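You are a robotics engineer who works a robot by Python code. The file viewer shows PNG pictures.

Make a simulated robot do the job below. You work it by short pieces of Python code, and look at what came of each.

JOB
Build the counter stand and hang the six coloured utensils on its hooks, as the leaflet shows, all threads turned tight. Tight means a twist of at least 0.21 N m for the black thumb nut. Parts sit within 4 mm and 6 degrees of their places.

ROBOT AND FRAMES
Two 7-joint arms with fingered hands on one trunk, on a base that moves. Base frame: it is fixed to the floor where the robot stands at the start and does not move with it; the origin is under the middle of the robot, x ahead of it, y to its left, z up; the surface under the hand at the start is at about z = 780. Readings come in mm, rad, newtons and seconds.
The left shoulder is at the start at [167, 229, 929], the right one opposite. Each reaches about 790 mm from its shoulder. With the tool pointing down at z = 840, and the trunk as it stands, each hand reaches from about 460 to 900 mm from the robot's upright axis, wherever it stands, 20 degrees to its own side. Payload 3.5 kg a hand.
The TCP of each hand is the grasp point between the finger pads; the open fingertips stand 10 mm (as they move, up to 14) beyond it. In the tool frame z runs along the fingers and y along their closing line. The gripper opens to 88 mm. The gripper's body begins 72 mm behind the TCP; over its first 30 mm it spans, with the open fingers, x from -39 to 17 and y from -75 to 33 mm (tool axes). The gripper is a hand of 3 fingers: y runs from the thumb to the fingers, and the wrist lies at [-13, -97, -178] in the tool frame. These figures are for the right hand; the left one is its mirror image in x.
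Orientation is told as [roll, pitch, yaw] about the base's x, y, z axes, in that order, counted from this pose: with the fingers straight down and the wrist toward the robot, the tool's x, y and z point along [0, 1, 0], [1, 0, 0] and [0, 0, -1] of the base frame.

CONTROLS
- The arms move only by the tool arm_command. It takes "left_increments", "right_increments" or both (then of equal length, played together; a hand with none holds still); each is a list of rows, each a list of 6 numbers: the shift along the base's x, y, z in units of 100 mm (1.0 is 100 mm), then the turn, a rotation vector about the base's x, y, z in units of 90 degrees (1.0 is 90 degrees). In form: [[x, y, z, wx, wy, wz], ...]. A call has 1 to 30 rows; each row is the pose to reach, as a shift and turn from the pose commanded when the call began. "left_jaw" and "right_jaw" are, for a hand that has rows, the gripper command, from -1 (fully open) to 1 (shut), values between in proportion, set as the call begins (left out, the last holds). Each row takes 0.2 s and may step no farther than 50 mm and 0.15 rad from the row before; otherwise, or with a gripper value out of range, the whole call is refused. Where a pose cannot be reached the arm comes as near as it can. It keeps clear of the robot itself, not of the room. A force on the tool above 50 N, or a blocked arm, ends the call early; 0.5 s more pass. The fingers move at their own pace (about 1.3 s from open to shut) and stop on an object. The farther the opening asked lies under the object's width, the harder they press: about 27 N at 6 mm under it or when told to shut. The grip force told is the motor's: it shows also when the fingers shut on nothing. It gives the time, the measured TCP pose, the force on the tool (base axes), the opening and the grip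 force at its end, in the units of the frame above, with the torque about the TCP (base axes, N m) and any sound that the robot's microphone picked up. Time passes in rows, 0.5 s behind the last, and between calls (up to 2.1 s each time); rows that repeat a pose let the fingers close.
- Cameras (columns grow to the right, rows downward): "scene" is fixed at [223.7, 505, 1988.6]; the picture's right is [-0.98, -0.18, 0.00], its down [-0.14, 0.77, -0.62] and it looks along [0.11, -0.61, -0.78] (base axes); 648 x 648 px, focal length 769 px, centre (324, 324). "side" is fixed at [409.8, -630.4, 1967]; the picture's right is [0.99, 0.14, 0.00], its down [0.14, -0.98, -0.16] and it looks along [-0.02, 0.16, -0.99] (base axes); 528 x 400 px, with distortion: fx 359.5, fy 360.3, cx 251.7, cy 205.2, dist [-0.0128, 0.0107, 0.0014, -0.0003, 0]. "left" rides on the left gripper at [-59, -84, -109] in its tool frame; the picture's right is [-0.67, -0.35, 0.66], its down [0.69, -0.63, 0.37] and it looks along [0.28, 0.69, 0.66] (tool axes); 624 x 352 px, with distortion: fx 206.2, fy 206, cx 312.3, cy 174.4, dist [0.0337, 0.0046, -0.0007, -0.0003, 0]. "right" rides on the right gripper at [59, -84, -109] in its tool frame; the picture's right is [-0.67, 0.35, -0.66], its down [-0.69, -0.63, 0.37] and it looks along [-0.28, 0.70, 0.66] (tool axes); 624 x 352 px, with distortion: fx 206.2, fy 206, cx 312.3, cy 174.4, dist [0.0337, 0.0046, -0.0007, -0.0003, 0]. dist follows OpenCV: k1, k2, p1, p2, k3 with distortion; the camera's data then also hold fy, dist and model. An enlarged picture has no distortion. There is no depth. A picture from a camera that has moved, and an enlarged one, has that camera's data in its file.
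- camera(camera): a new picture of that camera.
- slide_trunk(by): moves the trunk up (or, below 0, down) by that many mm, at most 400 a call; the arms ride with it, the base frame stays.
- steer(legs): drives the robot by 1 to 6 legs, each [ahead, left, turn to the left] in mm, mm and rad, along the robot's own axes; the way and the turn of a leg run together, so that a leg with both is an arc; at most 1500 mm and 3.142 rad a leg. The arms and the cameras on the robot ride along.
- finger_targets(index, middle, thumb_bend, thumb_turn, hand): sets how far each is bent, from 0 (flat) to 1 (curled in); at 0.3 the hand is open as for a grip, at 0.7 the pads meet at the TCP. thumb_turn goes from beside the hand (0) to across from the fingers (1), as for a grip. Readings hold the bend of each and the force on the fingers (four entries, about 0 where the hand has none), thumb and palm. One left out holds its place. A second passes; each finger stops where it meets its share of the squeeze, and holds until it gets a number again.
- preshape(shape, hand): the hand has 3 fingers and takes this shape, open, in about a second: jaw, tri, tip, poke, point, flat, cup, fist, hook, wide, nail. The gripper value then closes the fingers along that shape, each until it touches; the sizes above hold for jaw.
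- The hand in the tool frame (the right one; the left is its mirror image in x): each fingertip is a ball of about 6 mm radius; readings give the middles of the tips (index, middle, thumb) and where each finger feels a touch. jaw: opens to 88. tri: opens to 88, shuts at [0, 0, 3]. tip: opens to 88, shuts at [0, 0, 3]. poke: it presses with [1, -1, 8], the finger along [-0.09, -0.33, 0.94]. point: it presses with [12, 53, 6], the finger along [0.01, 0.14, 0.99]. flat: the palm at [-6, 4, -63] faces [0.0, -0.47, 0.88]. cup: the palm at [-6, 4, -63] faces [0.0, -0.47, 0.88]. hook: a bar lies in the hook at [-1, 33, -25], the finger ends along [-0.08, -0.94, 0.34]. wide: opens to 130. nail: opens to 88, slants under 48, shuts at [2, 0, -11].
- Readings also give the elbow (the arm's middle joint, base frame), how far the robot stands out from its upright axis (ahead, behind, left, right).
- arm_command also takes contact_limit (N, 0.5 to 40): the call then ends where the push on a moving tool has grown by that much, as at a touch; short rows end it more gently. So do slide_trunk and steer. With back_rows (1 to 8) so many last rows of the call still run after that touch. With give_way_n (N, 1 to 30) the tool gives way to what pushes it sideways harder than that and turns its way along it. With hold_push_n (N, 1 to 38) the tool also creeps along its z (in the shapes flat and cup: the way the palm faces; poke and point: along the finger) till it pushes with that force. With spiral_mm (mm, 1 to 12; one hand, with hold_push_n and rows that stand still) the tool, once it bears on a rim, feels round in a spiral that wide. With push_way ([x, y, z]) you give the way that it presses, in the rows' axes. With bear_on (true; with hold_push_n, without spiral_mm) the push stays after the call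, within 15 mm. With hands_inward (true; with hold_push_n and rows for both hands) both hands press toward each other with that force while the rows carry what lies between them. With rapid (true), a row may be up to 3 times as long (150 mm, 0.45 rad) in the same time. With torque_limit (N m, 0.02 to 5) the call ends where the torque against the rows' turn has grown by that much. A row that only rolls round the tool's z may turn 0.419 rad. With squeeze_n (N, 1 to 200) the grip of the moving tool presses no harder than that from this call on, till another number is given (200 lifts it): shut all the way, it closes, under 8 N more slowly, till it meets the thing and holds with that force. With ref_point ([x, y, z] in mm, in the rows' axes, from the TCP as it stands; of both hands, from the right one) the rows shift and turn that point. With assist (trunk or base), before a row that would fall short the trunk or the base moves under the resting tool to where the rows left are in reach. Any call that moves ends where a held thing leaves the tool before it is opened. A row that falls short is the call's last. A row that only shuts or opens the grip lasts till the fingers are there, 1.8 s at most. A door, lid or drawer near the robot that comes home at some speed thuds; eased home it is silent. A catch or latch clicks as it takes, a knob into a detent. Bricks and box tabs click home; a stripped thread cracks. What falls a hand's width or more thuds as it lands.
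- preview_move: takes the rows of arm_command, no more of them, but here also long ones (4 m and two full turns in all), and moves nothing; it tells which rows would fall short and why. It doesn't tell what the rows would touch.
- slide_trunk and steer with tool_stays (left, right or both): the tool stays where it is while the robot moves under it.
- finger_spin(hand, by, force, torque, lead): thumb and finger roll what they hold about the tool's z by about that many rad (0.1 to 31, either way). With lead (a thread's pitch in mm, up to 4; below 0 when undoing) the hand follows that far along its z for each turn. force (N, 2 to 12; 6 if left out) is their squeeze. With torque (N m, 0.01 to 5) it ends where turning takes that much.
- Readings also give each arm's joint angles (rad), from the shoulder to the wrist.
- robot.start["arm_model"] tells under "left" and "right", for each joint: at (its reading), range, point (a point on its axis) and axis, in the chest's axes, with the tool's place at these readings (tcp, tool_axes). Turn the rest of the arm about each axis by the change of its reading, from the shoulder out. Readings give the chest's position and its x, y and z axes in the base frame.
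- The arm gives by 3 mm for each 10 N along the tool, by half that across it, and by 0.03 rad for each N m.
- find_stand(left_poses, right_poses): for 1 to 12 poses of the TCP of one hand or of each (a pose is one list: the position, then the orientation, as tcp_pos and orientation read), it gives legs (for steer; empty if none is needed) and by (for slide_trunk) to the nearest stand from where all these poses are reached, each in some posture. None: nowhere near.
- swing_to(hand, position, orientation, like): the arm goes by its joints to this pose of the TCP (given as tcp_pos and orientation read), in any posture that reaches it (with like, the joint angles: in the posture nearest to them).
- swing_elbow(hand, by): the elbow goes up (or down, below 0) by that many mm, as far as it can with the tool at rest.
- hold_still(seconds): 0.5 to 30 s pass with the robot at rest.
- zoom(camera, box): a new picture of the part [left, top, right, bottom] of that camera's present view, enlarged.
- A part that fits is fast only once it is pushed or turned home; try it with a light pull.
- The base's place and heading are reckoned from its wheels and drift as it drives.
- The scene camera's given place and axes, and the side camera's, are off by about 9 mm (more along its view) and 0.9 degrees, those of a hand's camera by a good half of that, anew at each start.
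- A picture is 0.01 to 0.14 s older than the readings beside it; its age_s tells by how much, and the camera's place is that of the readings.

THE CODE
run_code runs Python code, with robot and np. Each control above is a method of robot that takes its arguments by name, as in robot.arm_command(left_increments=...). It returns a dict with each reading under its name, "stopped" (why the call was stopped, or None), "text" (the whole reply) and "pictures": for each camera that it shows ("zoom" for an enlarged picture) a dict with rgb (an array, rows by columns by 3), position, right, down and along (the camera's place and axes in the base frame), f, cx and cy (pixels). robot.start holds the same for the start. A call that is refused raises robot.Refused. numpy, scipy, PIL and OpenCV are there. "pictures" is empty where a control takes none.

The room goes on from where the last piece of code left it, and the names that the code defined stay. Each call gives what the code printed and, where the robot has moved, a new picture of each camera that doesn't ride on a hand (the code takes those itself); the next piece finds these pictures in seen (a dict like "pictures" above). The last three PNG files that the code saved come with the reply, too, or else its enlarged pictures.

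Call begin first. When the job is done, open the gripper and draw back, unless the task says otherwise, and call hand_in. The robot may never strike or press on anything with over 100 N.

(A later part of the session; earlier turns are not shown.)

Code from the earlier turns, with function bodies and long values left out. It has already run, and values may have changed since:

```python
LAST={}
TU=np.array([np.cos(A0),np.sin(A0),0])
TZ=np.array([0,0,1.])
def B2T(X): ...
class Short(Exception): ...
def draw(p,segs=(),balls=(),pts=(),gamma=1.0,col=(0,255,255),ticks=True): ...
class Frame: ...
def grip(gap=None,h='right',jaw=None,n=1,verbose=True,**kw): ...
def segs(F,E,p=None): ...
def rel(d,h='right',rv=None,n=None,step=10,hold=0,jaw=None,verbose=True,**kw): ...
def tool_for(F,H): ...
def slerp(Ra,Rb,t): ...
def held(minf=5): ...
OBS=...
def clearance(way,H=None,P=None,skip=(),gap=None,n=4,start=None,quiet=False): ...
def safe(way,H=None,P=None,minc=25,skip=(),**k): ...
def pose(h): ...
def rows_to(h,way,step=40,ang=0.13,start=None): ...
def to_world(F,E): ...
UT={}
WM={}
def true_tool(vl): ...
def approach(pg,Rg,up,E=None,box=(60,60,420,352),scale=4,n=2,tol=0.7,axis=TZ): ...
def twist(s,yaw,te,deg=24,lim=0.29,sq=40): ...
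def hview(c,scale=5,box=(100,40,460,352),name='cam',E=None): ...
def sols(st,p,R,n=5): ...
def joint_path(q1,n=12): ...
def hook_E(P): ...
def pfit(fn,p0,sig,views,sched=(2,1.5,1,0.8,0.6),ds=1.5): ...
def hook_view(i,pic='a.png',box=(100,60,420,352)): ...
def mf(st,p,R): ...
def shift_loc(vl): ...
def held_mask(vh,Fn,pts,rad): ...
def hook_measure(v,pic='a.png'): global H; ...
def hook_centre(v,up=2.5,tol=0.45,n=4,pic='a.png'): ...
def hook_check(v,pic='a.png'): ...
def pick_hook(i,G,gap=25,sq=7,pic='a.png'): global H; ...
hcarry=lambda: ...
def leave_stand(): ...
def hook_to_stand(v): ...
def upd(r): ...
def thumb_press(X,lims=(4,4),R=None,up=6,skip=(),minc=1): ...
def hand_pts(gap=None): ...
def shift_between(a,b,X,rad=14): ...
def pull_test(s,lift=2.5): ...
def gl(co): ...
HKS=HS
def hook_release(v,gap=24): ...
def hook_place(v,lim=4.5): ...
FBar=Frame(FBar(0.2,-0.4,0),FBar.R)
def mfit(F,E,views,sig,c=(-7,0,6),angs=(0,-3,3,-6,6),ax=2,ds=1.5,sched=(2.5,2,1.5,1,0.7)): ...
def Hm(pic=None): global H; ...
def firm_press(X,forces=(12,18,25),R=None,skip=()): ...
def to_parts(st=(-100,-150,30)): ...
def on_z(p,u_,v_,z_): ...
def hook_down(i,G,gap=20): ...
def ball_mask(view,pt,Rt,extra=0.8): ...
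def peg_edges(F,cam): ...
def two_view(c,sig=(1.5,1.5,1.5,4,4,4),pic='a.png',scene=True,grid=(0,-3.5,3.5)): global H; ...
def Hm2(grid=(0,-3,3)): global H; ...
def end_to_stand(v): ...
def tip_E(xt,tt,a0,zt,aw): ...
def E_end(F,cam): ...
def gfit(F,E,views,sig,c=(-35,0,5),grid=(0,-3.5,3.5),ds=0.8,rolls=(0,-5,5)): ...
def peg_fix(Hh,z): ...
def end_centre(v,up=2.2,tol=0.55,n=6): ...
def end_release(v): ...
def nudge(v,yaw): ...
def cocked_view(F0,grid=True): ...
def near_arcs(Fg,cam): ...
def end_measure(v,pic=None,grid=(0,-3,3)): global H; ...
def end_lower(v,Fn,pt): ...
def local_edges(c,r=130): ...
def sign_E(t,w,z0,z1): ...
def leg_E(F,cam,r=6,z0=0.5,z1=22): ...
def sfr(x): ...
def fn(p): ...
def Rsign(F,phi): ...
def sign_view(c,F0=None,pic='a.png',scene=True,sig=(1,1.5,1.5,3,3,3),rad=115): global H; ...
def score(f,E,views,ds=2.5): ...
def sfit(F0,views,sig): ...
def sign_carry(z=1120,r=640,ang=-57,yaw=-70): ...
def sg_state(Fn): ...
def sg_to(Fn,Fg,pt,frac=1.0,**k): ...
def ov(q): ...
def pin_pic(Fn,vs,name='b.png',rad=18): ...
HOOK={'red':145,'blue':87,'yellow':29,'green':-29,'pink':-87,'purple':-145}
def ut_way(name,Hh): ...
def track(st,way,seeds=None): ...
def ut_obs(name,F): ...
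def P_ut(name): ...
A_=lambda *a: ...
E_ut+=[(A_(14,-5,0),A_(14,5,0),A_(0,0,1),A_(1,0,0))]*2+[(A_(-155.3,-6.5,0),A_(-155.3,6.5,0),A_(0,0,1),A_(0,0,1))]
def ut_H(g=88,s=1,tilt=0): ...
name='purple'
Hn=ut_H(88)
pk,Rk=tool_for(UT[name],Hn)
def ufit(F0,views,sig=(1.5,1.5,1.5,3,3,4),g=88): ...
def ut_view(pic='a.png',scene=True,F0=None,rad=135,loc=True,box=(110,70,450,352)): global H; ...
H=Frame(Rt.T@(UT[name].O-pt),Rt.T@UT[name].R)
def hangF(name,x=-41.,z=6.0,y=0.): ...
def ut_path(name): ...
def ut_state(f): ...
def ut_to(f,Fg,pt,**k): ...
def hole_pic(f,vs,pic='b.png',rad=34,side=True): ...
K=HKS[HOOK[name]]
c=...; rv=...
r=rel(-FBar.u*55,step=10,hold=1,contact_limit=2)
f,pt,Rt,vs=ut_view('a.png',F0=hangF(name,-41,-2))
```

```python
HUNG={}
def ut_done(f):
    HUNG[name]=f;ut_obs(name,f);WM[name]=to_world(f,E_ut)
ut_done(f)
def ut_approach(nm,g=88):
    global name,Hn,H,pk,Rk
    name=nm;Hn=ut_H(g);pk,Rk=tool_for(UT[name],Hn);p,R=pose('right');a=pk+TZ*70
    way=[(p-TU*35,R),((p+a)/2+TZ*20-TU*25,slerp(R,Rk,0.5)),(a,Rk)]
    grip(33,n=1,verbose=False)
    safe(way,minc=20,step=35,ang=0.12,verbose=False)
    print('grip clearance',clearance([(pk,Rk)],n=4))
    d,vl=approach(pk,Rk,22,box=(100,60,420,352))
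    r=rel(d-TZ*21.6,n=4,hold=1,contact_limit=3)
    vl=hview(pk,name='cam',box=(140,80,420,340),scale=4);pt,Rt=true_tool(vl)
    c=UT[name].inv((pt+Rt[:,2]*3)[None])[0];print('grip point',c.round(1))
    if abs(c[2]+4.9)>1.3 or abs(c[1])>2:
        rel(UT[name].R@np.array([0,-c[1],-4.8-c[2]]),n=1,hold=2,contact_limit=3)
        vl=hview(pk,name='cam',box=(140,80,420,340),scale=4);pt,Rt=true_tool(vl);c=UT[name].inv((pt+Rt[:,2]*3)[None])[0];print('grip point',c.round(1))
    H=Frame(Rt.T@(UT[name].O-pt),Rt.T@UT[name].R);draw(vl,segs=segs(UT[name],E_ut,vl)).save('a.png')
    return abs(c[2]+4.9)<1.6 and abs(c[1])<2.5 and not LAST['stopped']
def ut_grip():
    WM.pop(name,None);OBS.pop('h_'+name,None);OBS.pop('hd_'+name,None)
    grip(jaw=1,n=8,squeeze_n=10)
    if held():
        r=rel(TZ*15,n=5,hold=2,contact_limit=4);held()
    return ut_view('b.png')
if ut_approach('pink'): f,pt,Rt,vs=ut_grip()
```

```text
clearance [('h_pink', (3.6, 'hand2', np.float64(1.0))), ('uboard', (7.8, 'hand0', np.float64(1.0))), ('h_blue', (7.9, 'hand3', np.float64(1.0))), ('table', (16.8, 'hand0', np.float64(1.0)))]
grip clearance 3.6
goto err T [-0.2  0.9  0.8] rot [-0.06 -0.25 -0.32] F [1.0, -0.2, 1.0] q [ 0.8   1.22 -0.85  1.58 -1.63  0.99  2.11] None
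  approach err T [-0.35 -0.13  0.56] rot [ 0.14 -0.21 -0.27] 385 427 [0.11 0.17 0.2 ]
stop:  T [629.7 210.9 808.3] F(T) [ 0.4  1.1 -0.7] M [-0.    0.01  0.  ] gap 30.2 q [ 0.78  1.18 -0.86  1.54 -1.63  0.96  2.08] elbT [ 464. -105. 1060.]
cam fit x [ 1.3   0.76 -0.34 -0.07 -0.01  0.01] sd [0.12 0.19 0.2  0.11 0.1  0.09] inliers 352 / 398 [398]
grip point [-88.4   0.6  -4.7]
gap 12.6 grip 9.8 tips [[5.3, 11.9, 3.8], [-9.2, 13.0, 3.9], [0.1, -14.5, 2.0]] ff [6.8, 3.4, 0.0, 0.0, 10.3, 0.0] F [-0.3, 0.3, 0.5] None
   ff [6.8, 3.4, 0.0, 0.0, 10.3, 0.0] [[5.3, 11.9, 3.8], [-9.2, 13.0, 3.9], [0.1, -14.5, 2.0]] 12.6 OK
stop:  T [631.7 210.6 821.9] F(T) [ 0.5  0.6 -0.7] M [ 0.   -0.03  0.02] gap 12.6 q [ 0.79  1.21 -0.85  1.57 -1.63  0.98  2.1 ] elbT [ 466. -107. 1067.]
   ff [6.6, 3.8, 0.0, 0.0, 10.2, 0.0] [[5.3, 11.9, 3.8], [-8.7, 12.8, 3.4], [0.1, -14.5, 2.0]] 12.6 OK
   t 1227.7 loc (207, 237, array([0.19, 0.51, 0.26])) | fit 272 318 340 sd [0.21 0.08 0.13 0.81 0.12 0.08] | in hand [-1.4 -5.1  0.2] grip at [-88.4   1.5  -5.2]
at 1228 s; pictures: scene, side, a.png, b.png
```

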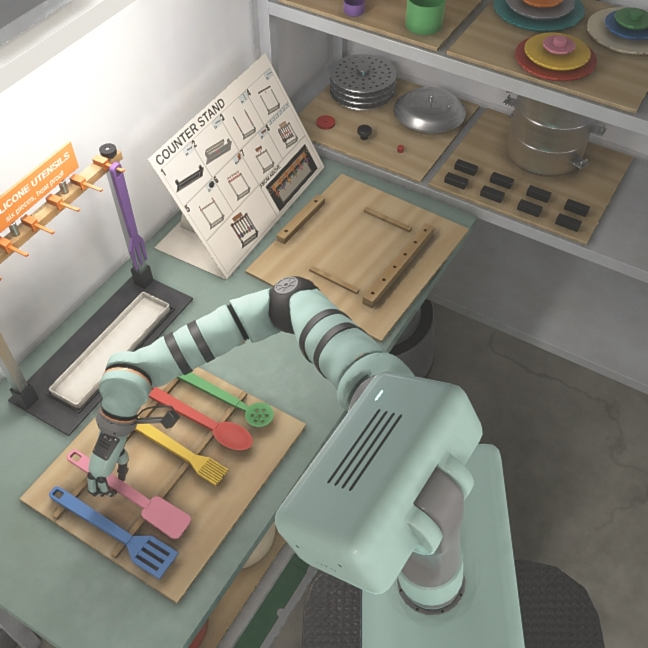

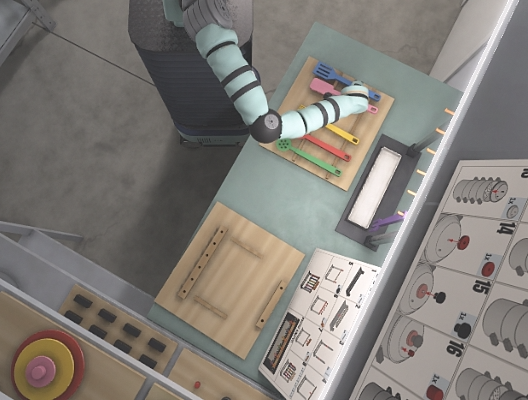

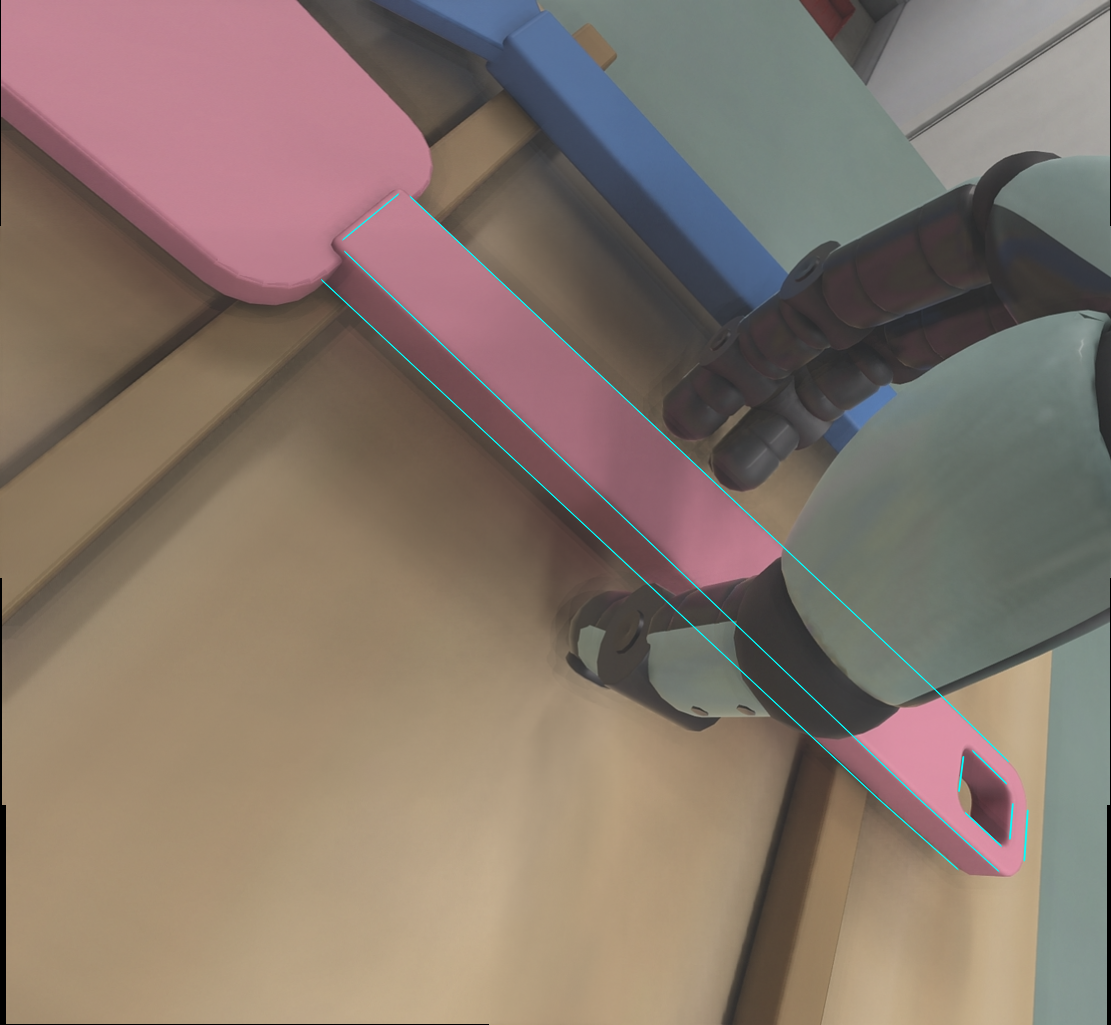

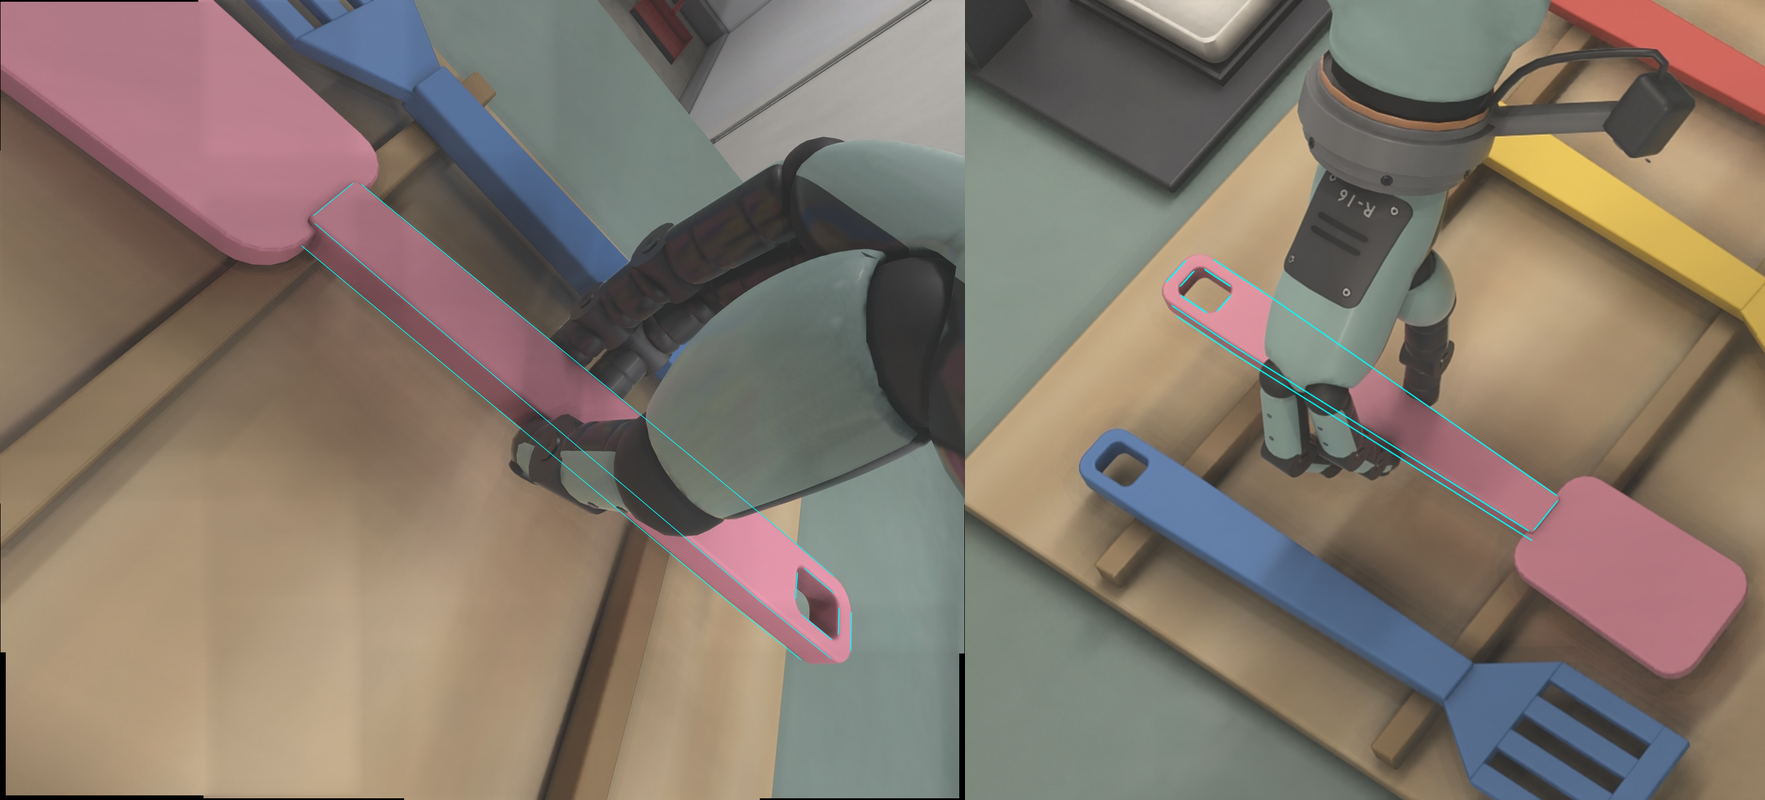

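```python
for k in range(3):
    r=upd(robot.hold_still(seconds=1.5));print(r['right_mean force'],r['right_wrist_torque'],r['right_finger forces'])
    f,pt,Rt,vs=ut_view('a.png' if k==2 else None)
print(B2T(f(-232,0,-8)))
```

```text
[0.25, -0.08, -0.6] [-0.03, -0.05, 0.01] [6.6, 3.7, 0.0, 0.0, 10.3, 0.0]
   t 1229.2 loc (210, 238, array([0.19, 0.52, 0.27])) | fit 270 319 338 sd [0.21 0.08 0.13 0.79 0.11 0.07] | in hand [-1.6 -5.2  0.2] grip at [-88.4   1.5  -5.2]
[-0.04, 0.05, -0.64] [-0.03, 0.0, -0.01] [6.6, 3.4, 0.1, 0.0, 10.2, 0.1]
   t 1230.7 loc (210, 237, array([0.19, 0.52, 0.26])) | fit 263 315 333 sd [0.21 0.08 0.13 0.81 0.12 0.07] | in hand [-1.1 -4.2  2.5] grip at [-88.2   2.1  -5.3]
[0.21, 0.05, -0.57] [0.01, 0.01, 0.02] [6.8, 3.5, 0.0, 0.0, 10.2, 0.1]
   t 1232.2 loc (215, 240, array([0.19, 0.52, 0.26])) | fit 262 313 331 sd [0.21 0.08 0.13 0.8  0.12 0.07] | in hand [-0.9 -4.2  2.5] grip at [-88.2   2.1  -5.3]
[487.76 202.52 805.49]
at 1232 s; pictures: scene, side, a.png
```

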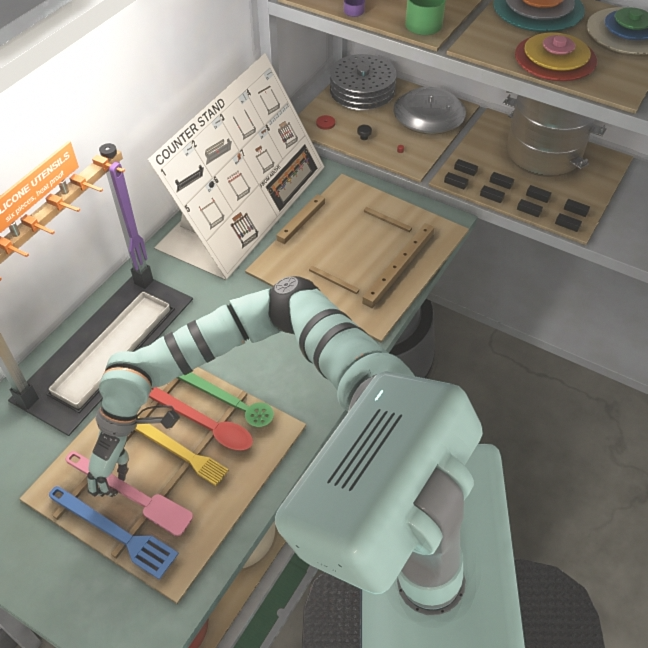

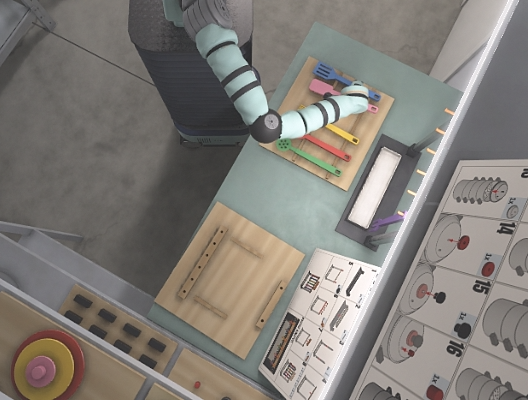

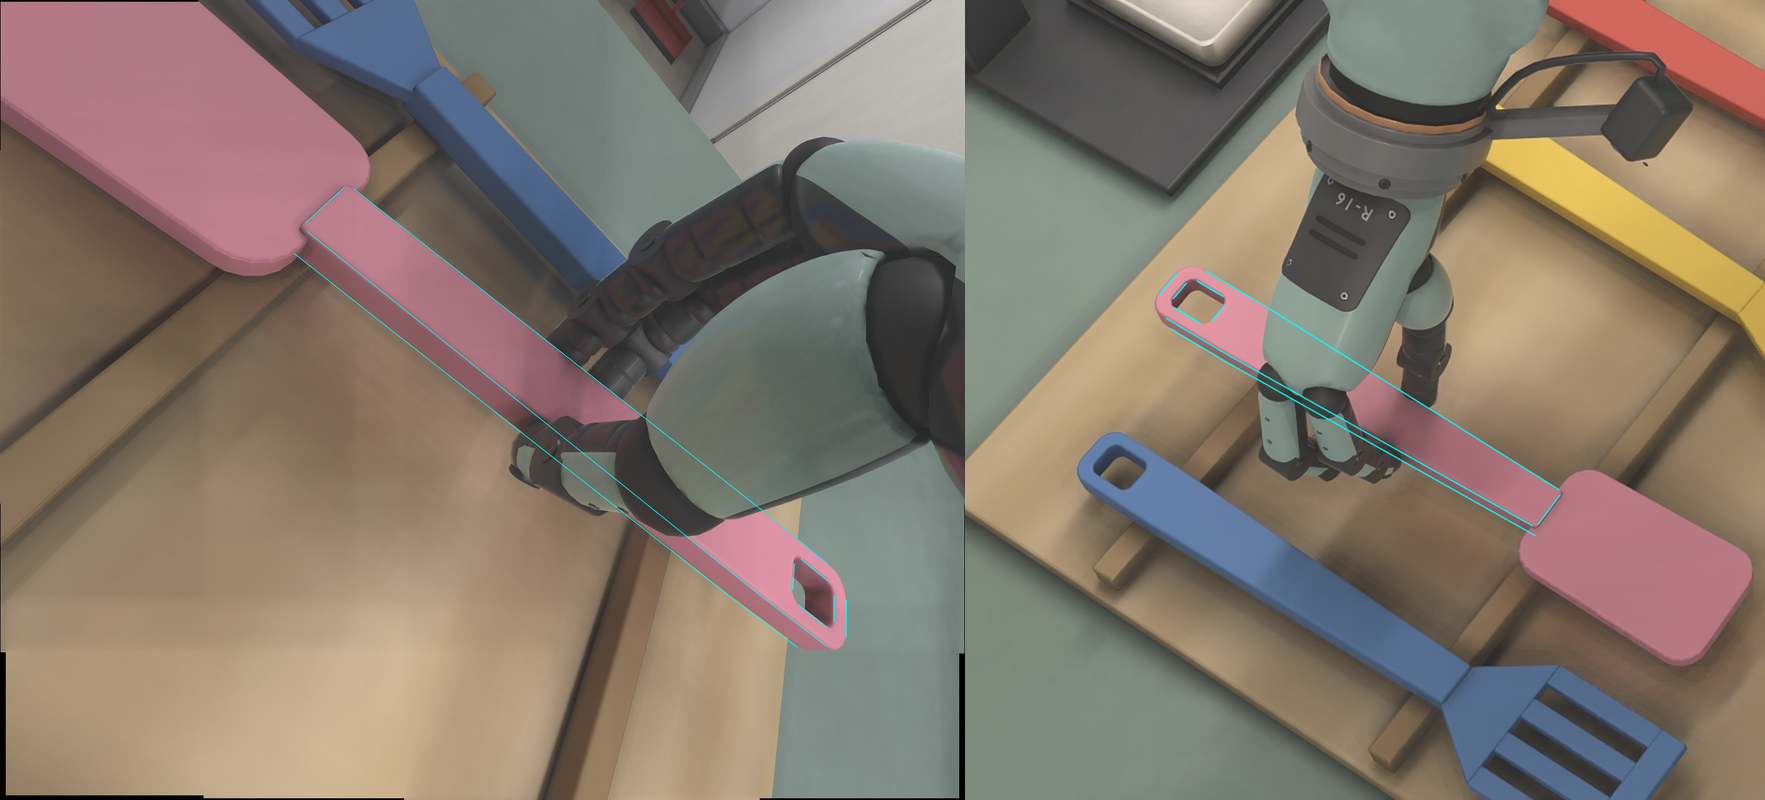

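```python
def ut_carry(scene=True):
    way=ut_path(name)
    clearance(way[1:]+[tool_for(hangF(name,-41,-2),H)],H,P_ut(name),n=6,start=way[0],skip=('arm%d'%HOOK[name],))
    rows=rows_to('right',way+[tool_for(hangF(name,-38,-3),H)],35,0.12);tx=robot.preview_move(right_increments=rows)['text']
    if 'every row is in reach' not in tx: raise Short(tx)
    safe(way[:1],H,P_ut(name),minc=3,step=15,verbose=False)
    safe(way[1:],H,P_ut(name),minc=18,step=22,ang=0.085,hold=1);ok=held()
    f,pt,Rt,vs=ut_view('a.png',scene=scene);ut_state(f)
    if ok:
        ut_to(f,hangF(name,-72,6.0),pt,step=7,hold=1,contact_limit=2);held()
        f,pt,Rt,vs=ut_view(None,scene=scene);ut_state(f);hole_pic(f,vs,'b.png')
    return f,pt,Rt,vs
f,pt,Rt,vs=ut_carry()
```

```text
clearance [('hd_purple', (13.7, 'held', np.float64(3.7))), ('hk-87', (13.8, 'held', np.float64(4.0))), ('top', (19.0, 'held', np.float64(4.0))), ('h_purple', (22.7, 'held', np.float64(3.7))), ('signlegs', (27.5, 'held', np.float64(4.0))), ('sign', (30.5, 'held', np.float64(4.0)))]
stop:  T [ 819.1 -109.3 1039.6] F(T) [ 0.9 -0.5 -0.5] M [ 0.04 -0.03  0.03] gap 13.2 q [ 0.38  1.79 -0.87  1.26  0.79  0.87 -0.88] elbT [ 384. -202. 1192.]
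   ff [7.5, 2.9, 0.0, 0.0, 10.3, 0.0] [[5.7, 11.0, 4.5], [-8.7, 12.8, 3.4], [0.0, -13.6, 2.8]] 13.2 OK
   t 1238.9 loc (481, 568, array([0.33, 0.15, 0.3 ])) | fit 267 302 323 sd [0.25 0.1  0.13 0.67 0.12 0.1 ] | in hand [-2.8 -6.   2.9] grip at [-87.6   0.9  -4.9]
   hole middle in hook frame [-86.    2.5   4.9] rot about u,v,z [-1.1 -1.2 -2. ]
stop:  T [ 836.7 -108.5 1042.4] F(T) [ 0.4 -0.7 -0.5] M [ 0.03 -0.05  0.03] gap 13.2 q [ 0.48  1.71 -0.89  1.11  0.58  0.9  -0.71] elbT [ 398. -196. 1171.]
   ff [7.3, 2.9, 0.1, 0.0, 10.4, 0.1] [[5.7, 11.0, 4.5], [-8.7, 12.8, 3.4], [0.0, -13.6, 2.8]] 13.2 OK
   t 1240.0 loc (443, 521, array([0.35, 0.11, 0.32])) | fit 275 300 327 sd [0.25 0.1  0.12 0.69 0.11 0.09] | in hand [-2.4 -6.1  2.9] grip at [-87.5   1.1  -4.9]
   hole middle in hook frame [-68.   -0.5   6.1] rot about u,v,z [ 0.5 -0.4  0.4]
at 1240 s; pictures: scene, side, a.png, b.png
```

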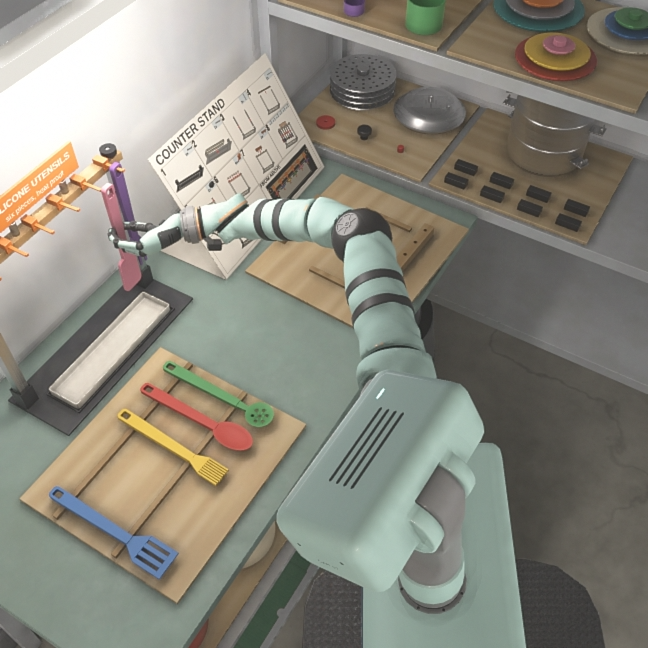

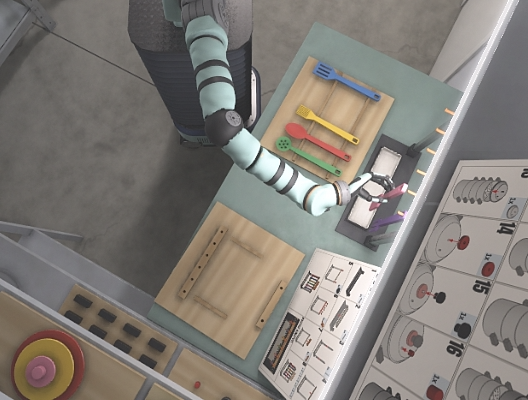

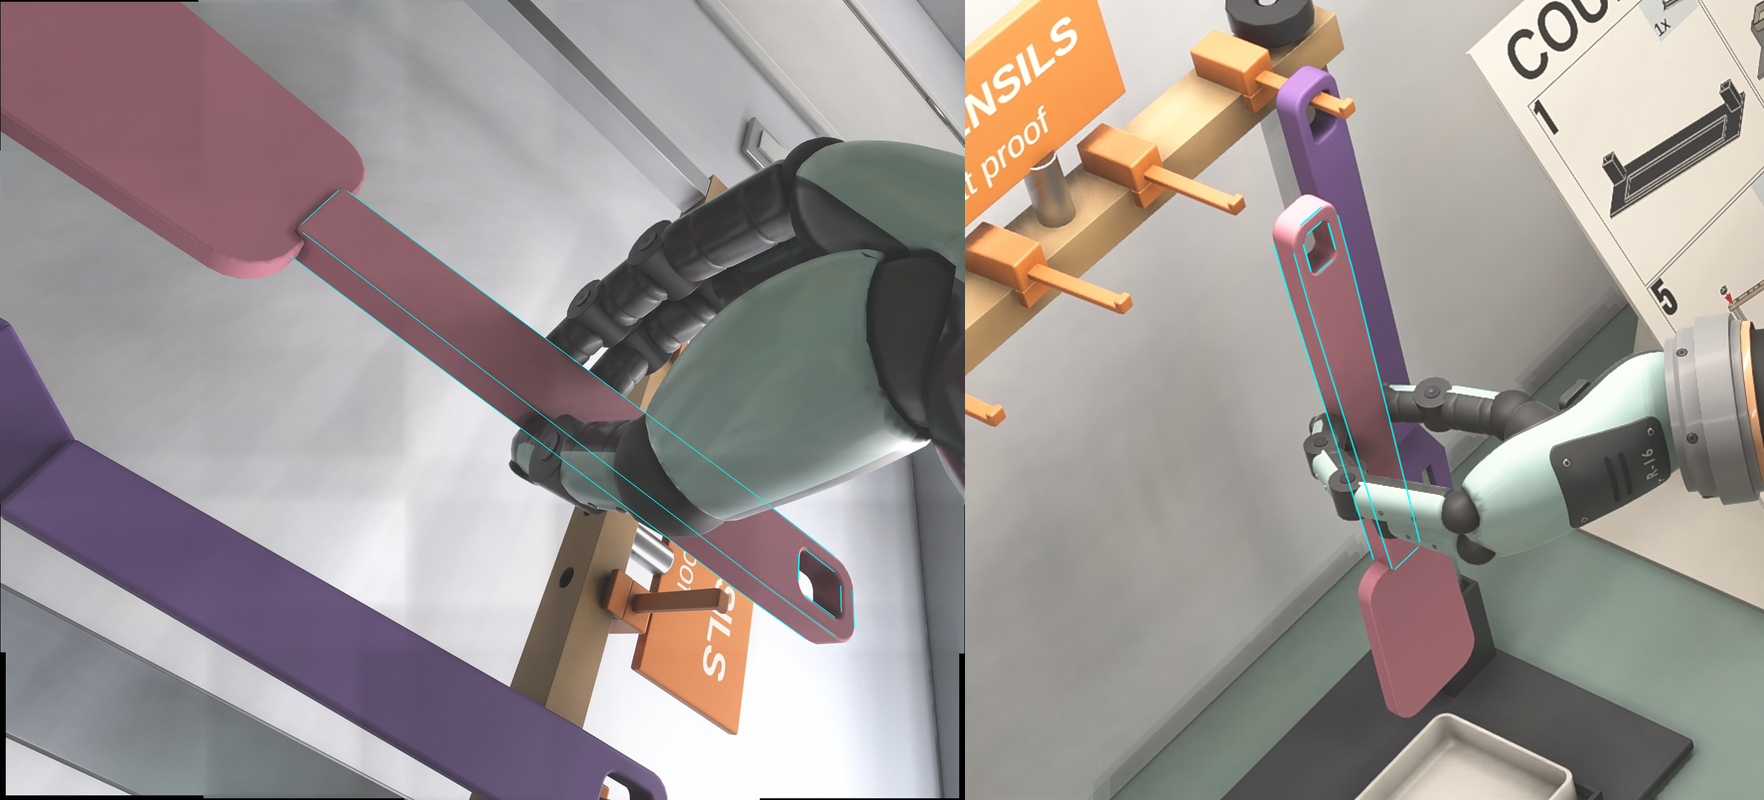

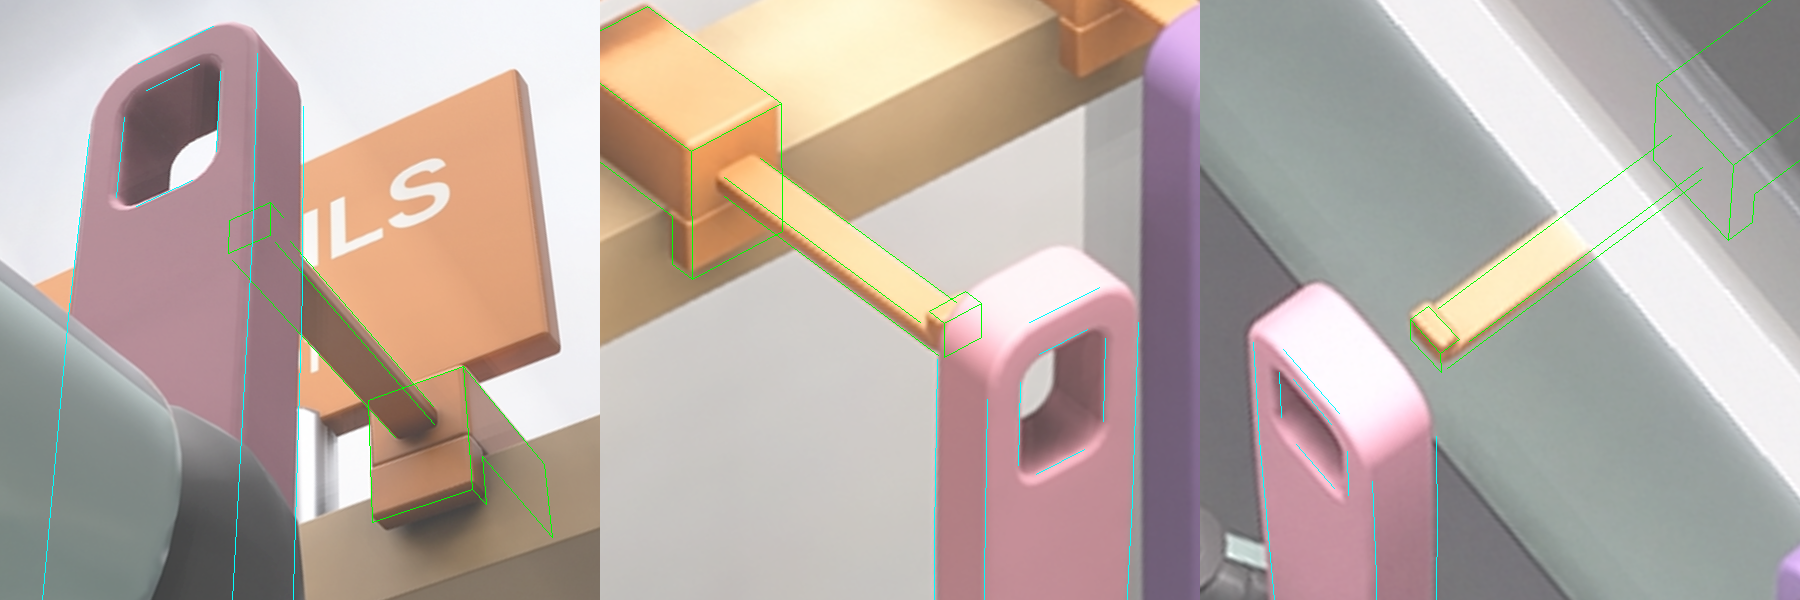

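```python
def ut_hang(f,pt,scene=True):
    K=HKS[HOOK[name]];c,_=ut_state(f)
    assert abs(c[1])<1.6 and abs(c[2]-6)<2.5,c
    r=rel(K.R@(np.array([-38,0,5.5])-c),step=5,hold=1,contact_limit=1.5);ok=held()
    f,pt,Rt,vs=ut_view(None,scene=scene);c,rv=ut_state(f)
    if not ok or c[0]<-46: hole_pic(f,vs,'a.png');return False,f,pt,vs
    for k in range(4):
        ut_to(f,hangF(name,-41,0.3),pt,n=2,hold=1,contact_limit=1.5,verbose=False)
        f,pt,Rt,vs=ut_view(None,scene=scene);c,rv=ut_state(f)
        if abs(c[0]+36.5)<1.0 and abs(c[1])<1.0 and np.abs(rv).max()<1.4: break
    r=rel(-TZ*(c[2]+2.6),n=3,hold=2,contact_limit=1.0);print(r['right_mean force'],r['right_finger forces'])
    f,pt,Rt,vs=ut_view(None,scene=scene);c,rv=ut_state(f);hole_pic(f,vs,'a.png')
    return abs(c[0]+36.5)<1.6 and abs(c[1])<1.6 and c[2]<-0.8 and np.abs(rv).max()<2.5,f,pt,vs
def ut_release(scene=True):
    if LAST['right_mean force'][2]>1.3: r=rel(TZ*0.6,n=1,hold=2,verbose=False);print(r['right_mean force'])
    grip(jaw=1,n=2,squeeze_n=4,verbose=False)
    grip(22,n=3,verbose=False);grip(32,n=3)
    r=rel(-FBar.u*55,step=10,hold=1,contact_limit=2)
    f,pt,Rt,vs=ut_view('b.png',F0=hangF(name,-41,-2),scene=scene);ut_state(f);hole_pic(f,vs,'c.png');ut_done(f)
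    return f
ok,f,pt,vs=ut_hang(f,pt);print(ok)
```

```text
hole middle in hook frame [-68.   -0.5   6.1] rot about u,v,z [ 0.5 -0.4  0.4]
stop:  T [ 866.  -105.7 1041. ] F(T) [-0.4  0.2 -0.1] M [-0.02  0.    0.06] gap 12.9 q [ 0.66  1.59 -0.94  0.9   0.36  0.92 -0.55] elbT [ 422. -175. 1150.]
   ff [7.2, 2.5, 0.0, 0.0, 9.7, 0.1] [[4.6, 11.0, 3.7], [-8.7, 12.8, 3.4], [0.0, -13.6, 2.8]] 12.9 OK
   t 1241.8 loc (351, 402, array([0.36, 0.08, 0.35])) | fit 295 316 335 sd [0.23 0.09 0.11 0.62 0.1  0.09] | in hand [-1.7 -6.   1.2] grip at [-88.1   1.2  -4.8]
   hole middle in hook frame [-37.5  -2.4   5.3] rot about u,v,z [ 2.2 -0.2  1. ]
   t 1242.5 loc (363, 395, array([0.32, 0.08, 0.27])) | fit 296 322 335 sd [0.22 0.1  0.11 0.62 0.1  0.09] | in hand [-1.5 -6.   0.3] grip at [-87.9   1.1  -4.7]
   hole middle in hook frame [-36.6  -2.    0.8] rot about u,v,z [1.  0.2 0.4]
   t 1243.5 loc (338, 386, array([0.32, 0.08, 0.28])) | fit 292 322 332 sd [0.25 0.1  0.12 0.64 0.11 0.09] | in hand [-1.1 -5.2  1.8] grip at [-88.1   1.4  -4.9]
   hole middle in hook frame [-35.7   1.6  -0.1] rot about u,v,z [-1.7  0.6  0.2]
   t 1244.5 loc (340, 386, array([0.32, 0.09, 0.28])) | fit 290 316 333 sd [0.25 0.09 0.12 0.62 0.11 0.09] | in hand [-1.2 -5.2  1.9] grip at [-88.1   1.2  -4.6]
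   hole middle in hook frame [-36.1   0.4   0.4] rot about u,v,z [-0.1 -0.   0.2]
stop:  T [ 866.3 -107.4 1031.2] F(T) [ 0.6 -0.1 -0.2] M [ 0.   -0.01 -0.01] gap 12.8 q [ 0.63  1.59 -0.92  0.93  0.4   0.87 -0.59] elbT [ 420. -177. 1145.]
[0.36, -0.34, -0.69] [7.3, 2.5, 0.1, 0.0, 9.7, 0.0]
   t 1245.7 loc (310, 383, array([0.33, 0.09, 0.28])) | fit 291 318 334 sd [0.25 0.09 0.12 0.62 0.11 0.09] | in hand [-1.2 -5.3  1.9] grip at [-88.2   1.4  -4.8]
   hole middle in hook frame [-36.3   1.   -1.9] rot about u,v,z [-0.1  0.   0.1]
True
at 1246 s; pictures: scene, side, a.png
```

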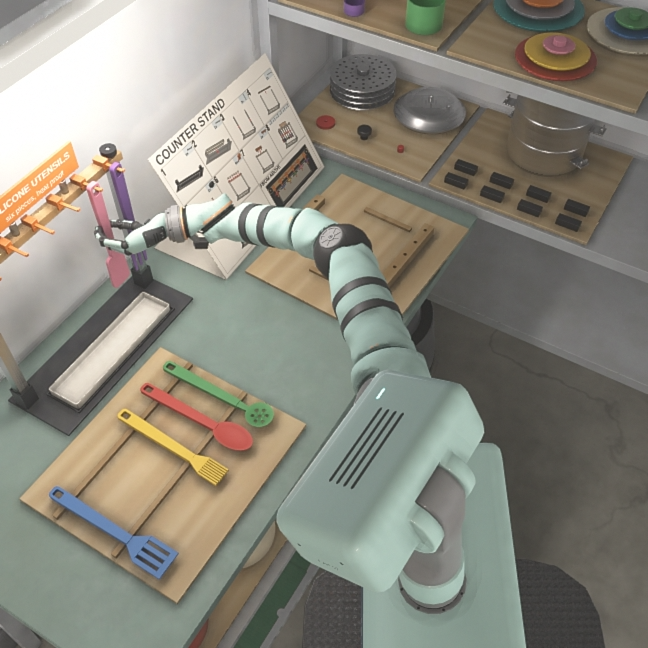

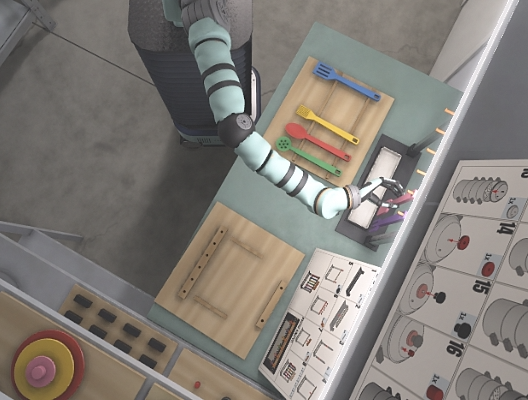

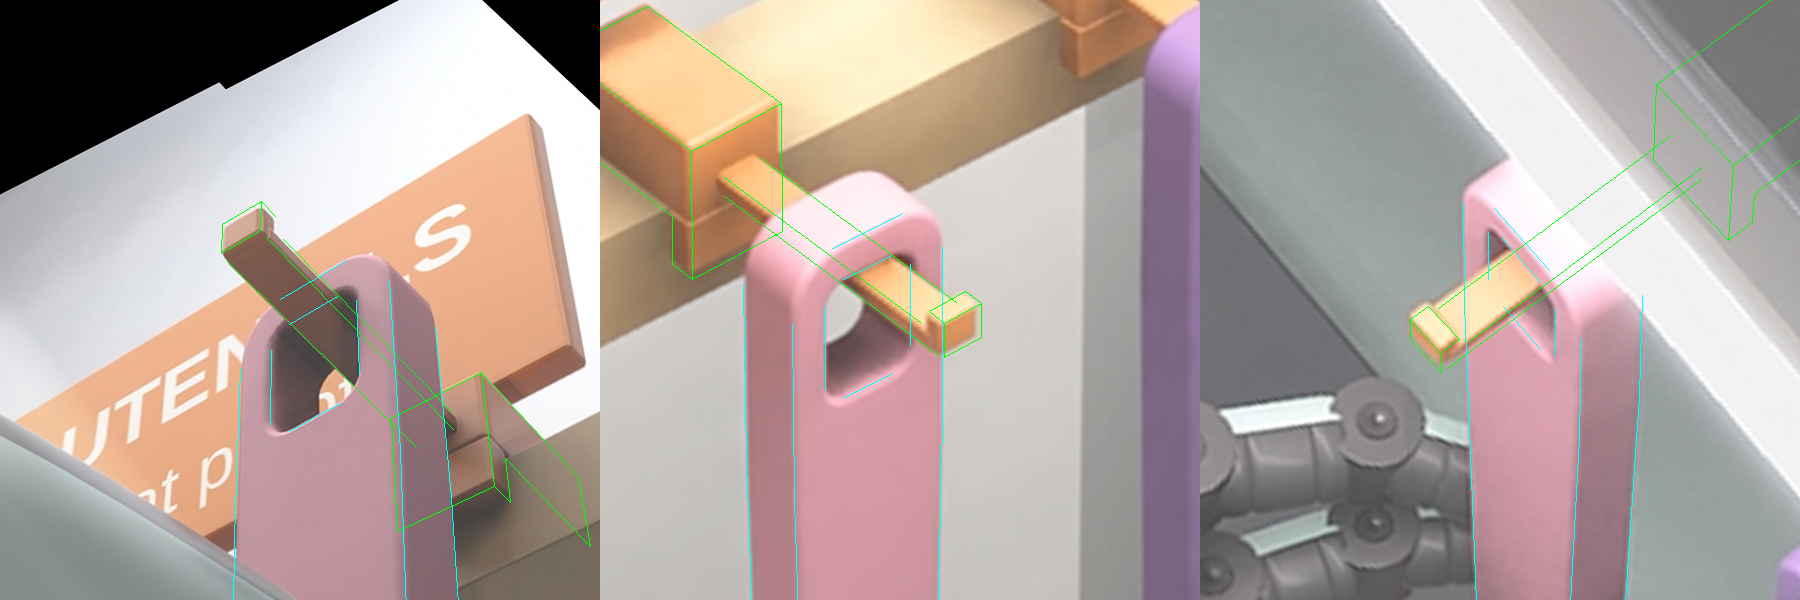

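```python
def ut_touch():
    for k in range(4):
        if LAST['right_mean force'][2]>-0.1: break
        r=rel(-TZ*0.6,n=1,hold=3,verbose=False);print(r['right_mean force'])
ut_touch();f=ut_release()
```

```text
[-0.08, -0.16, 1.13]
gap 29.5 grip 0.2 tips [[5.0, 22.1, 3.9], [-8.3, 22.4, 3.7], [0.1, -22.5, 3.8]] ff [0.0, 0.1, 0.0, 0.0, 0.0, 0.0] F [-0.5, 0.4, 0.4] None
stop:  T [ 812.3 -108.1 1031.7] F(T) [-0.8 -0.3 -0.3] M [-0.02  0.02  0.01] gap 29.5 q [ 0.3   1.79 -0.81  1.28  0.8   0.88 -0.91] elbT [ 383. -201. 1191.]
   t 1252.7 loc (400, 476, array([0.34, 0.17, 0.3 ])) | fit 390 419 429 sd [0.26 0.07 0.09 0.56 0.09 0.06] | in hand [-0.2 -5.5  1.9] grip at [-89.1   1.3  50.9]
   hole middle in hook frame [-36.4   1.2  -2.1] rot about u,v,z [-0.  -0.2  1. ]
at 1253 s; pictures: scene, side, b.png, c.png
```

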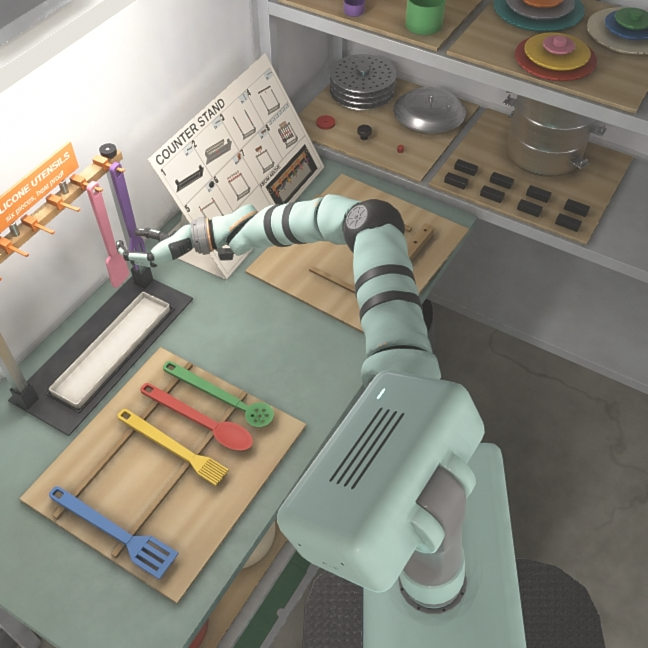

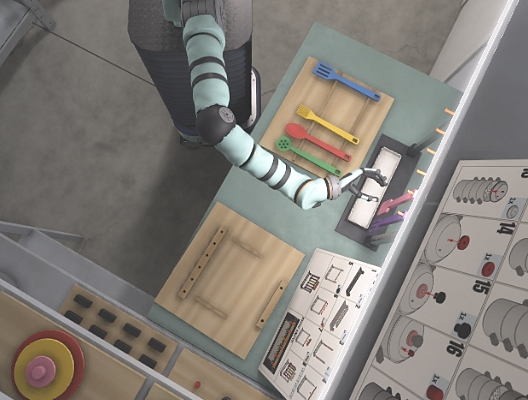

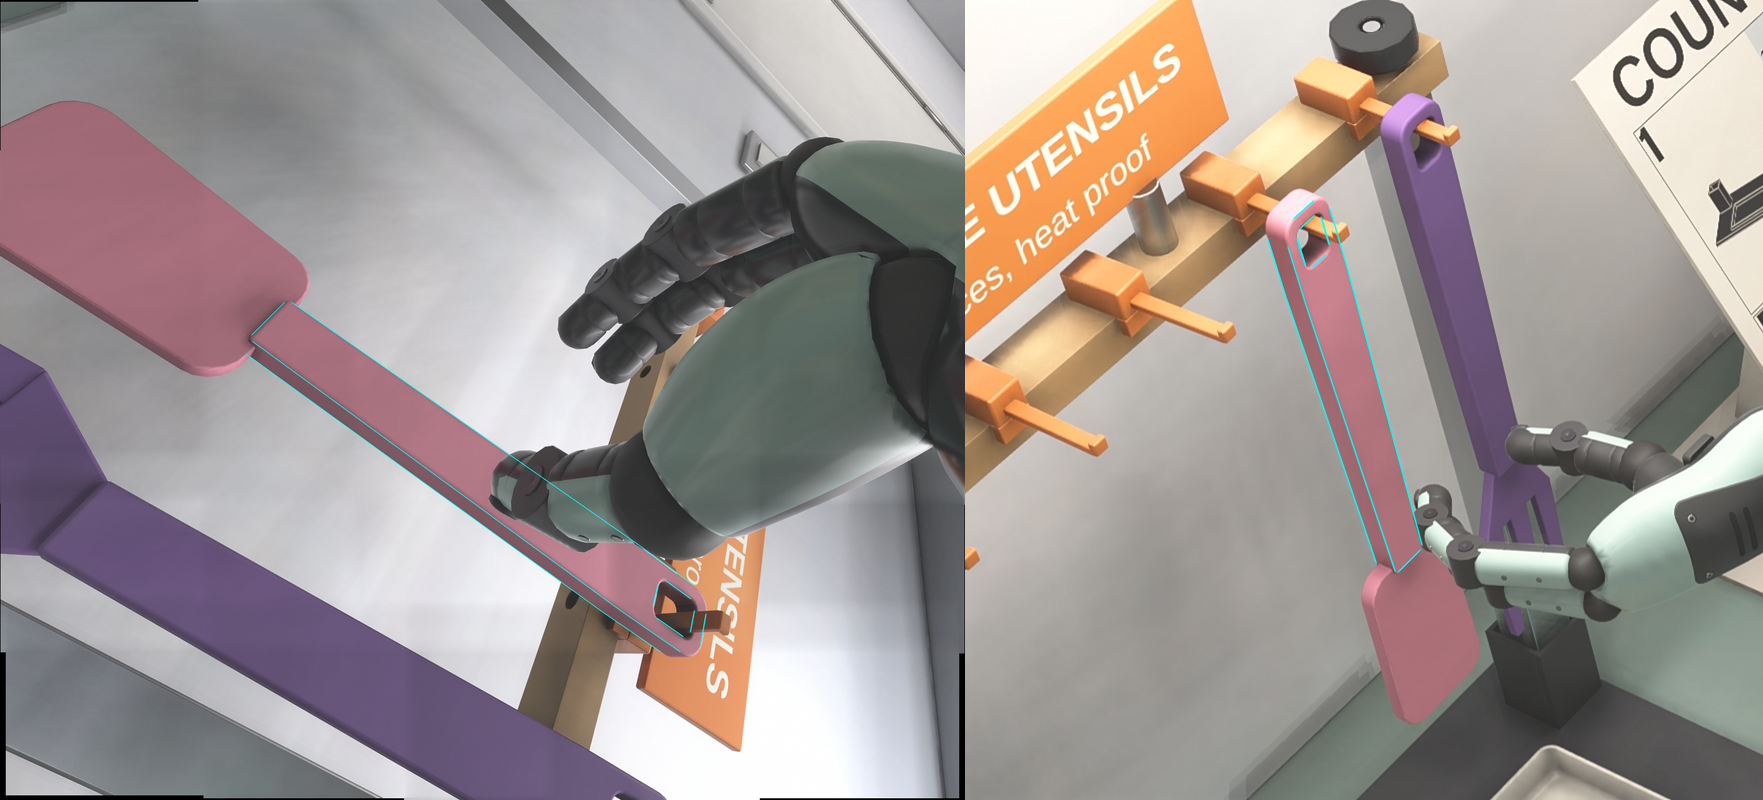

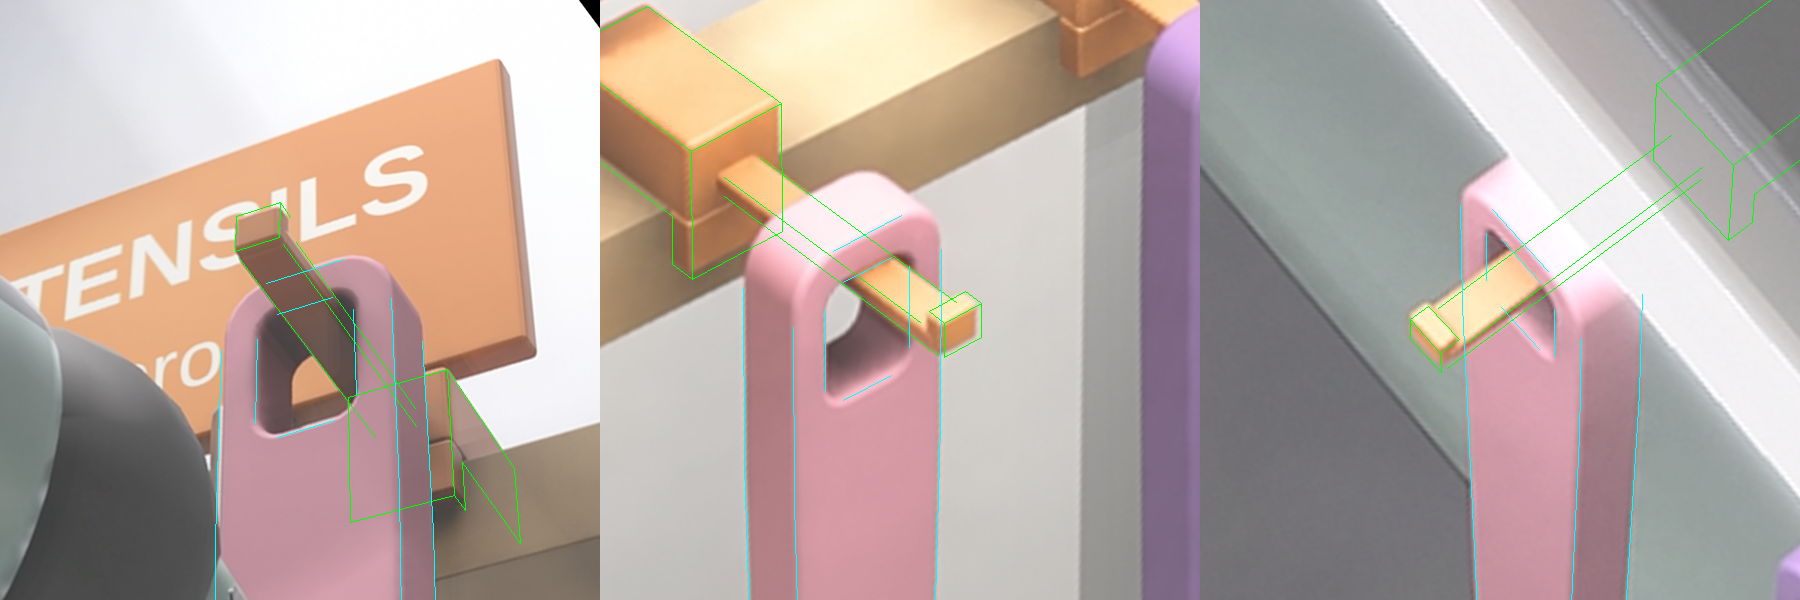

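```python
if ut_approach('green',92): f,pt,Rt,vs=ut_grip()
```

```text
clearance [('h_green', (3.7, 'hand2', np.float64(0.93))), ('uboard', (7.9, 'hand0', np.float64(1.0))), ('h_red', (9.0, 'hand4', np.float64(1.0))), ('table', (16.9, 'hand0', np.float64(1.0)))]
grip clearance 3.7
Traceback (most recent call last):
  File "code225", line 12, in ut_approach
    d,vl=approach(pk,Rk,22,box=(100,60,420,352))
         ~~~~~~~~^^^^^^^^^^^^^^^^^^^^^^^^^^^^^^^
  File "code79", line 17, in approach
    goto(pg+axis*up,Rg,tol=3)
    ~~~~^^^^^^^^^^^^^^^^^^^^^
  File "code32", line 4, in goto
    k.setdefault('hold',1);r=move(h,[(p,R)],verbose=False,**k)
                             ~~~~^^^^^^^^^^^^^^^^^^^^^^^^^^^^^
  File "code19", line 8, in move
    if 'every row is in reach' not in pv['text']: raise Short(pv['text'])
                                                  ^^^^^^^^^^^^^^^^^^^^^^^
Short: right hand would fall short: row 2, 3 (row 2: joint 1 at its end (1 is at the shoulder); short by 17.0 mm and 0.0 rad; another posture of the arm reaches the last pose; with assist the robot looks for a place from which the rows are in reach)
right fingertips at the last pose, as now bent (base frame): [[563.0, -206.0, 826.0], [576.0, -211.0, 826.0], [552.0, -251.0, 827.0]]
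at 1257 s; pictures: scene, side
```

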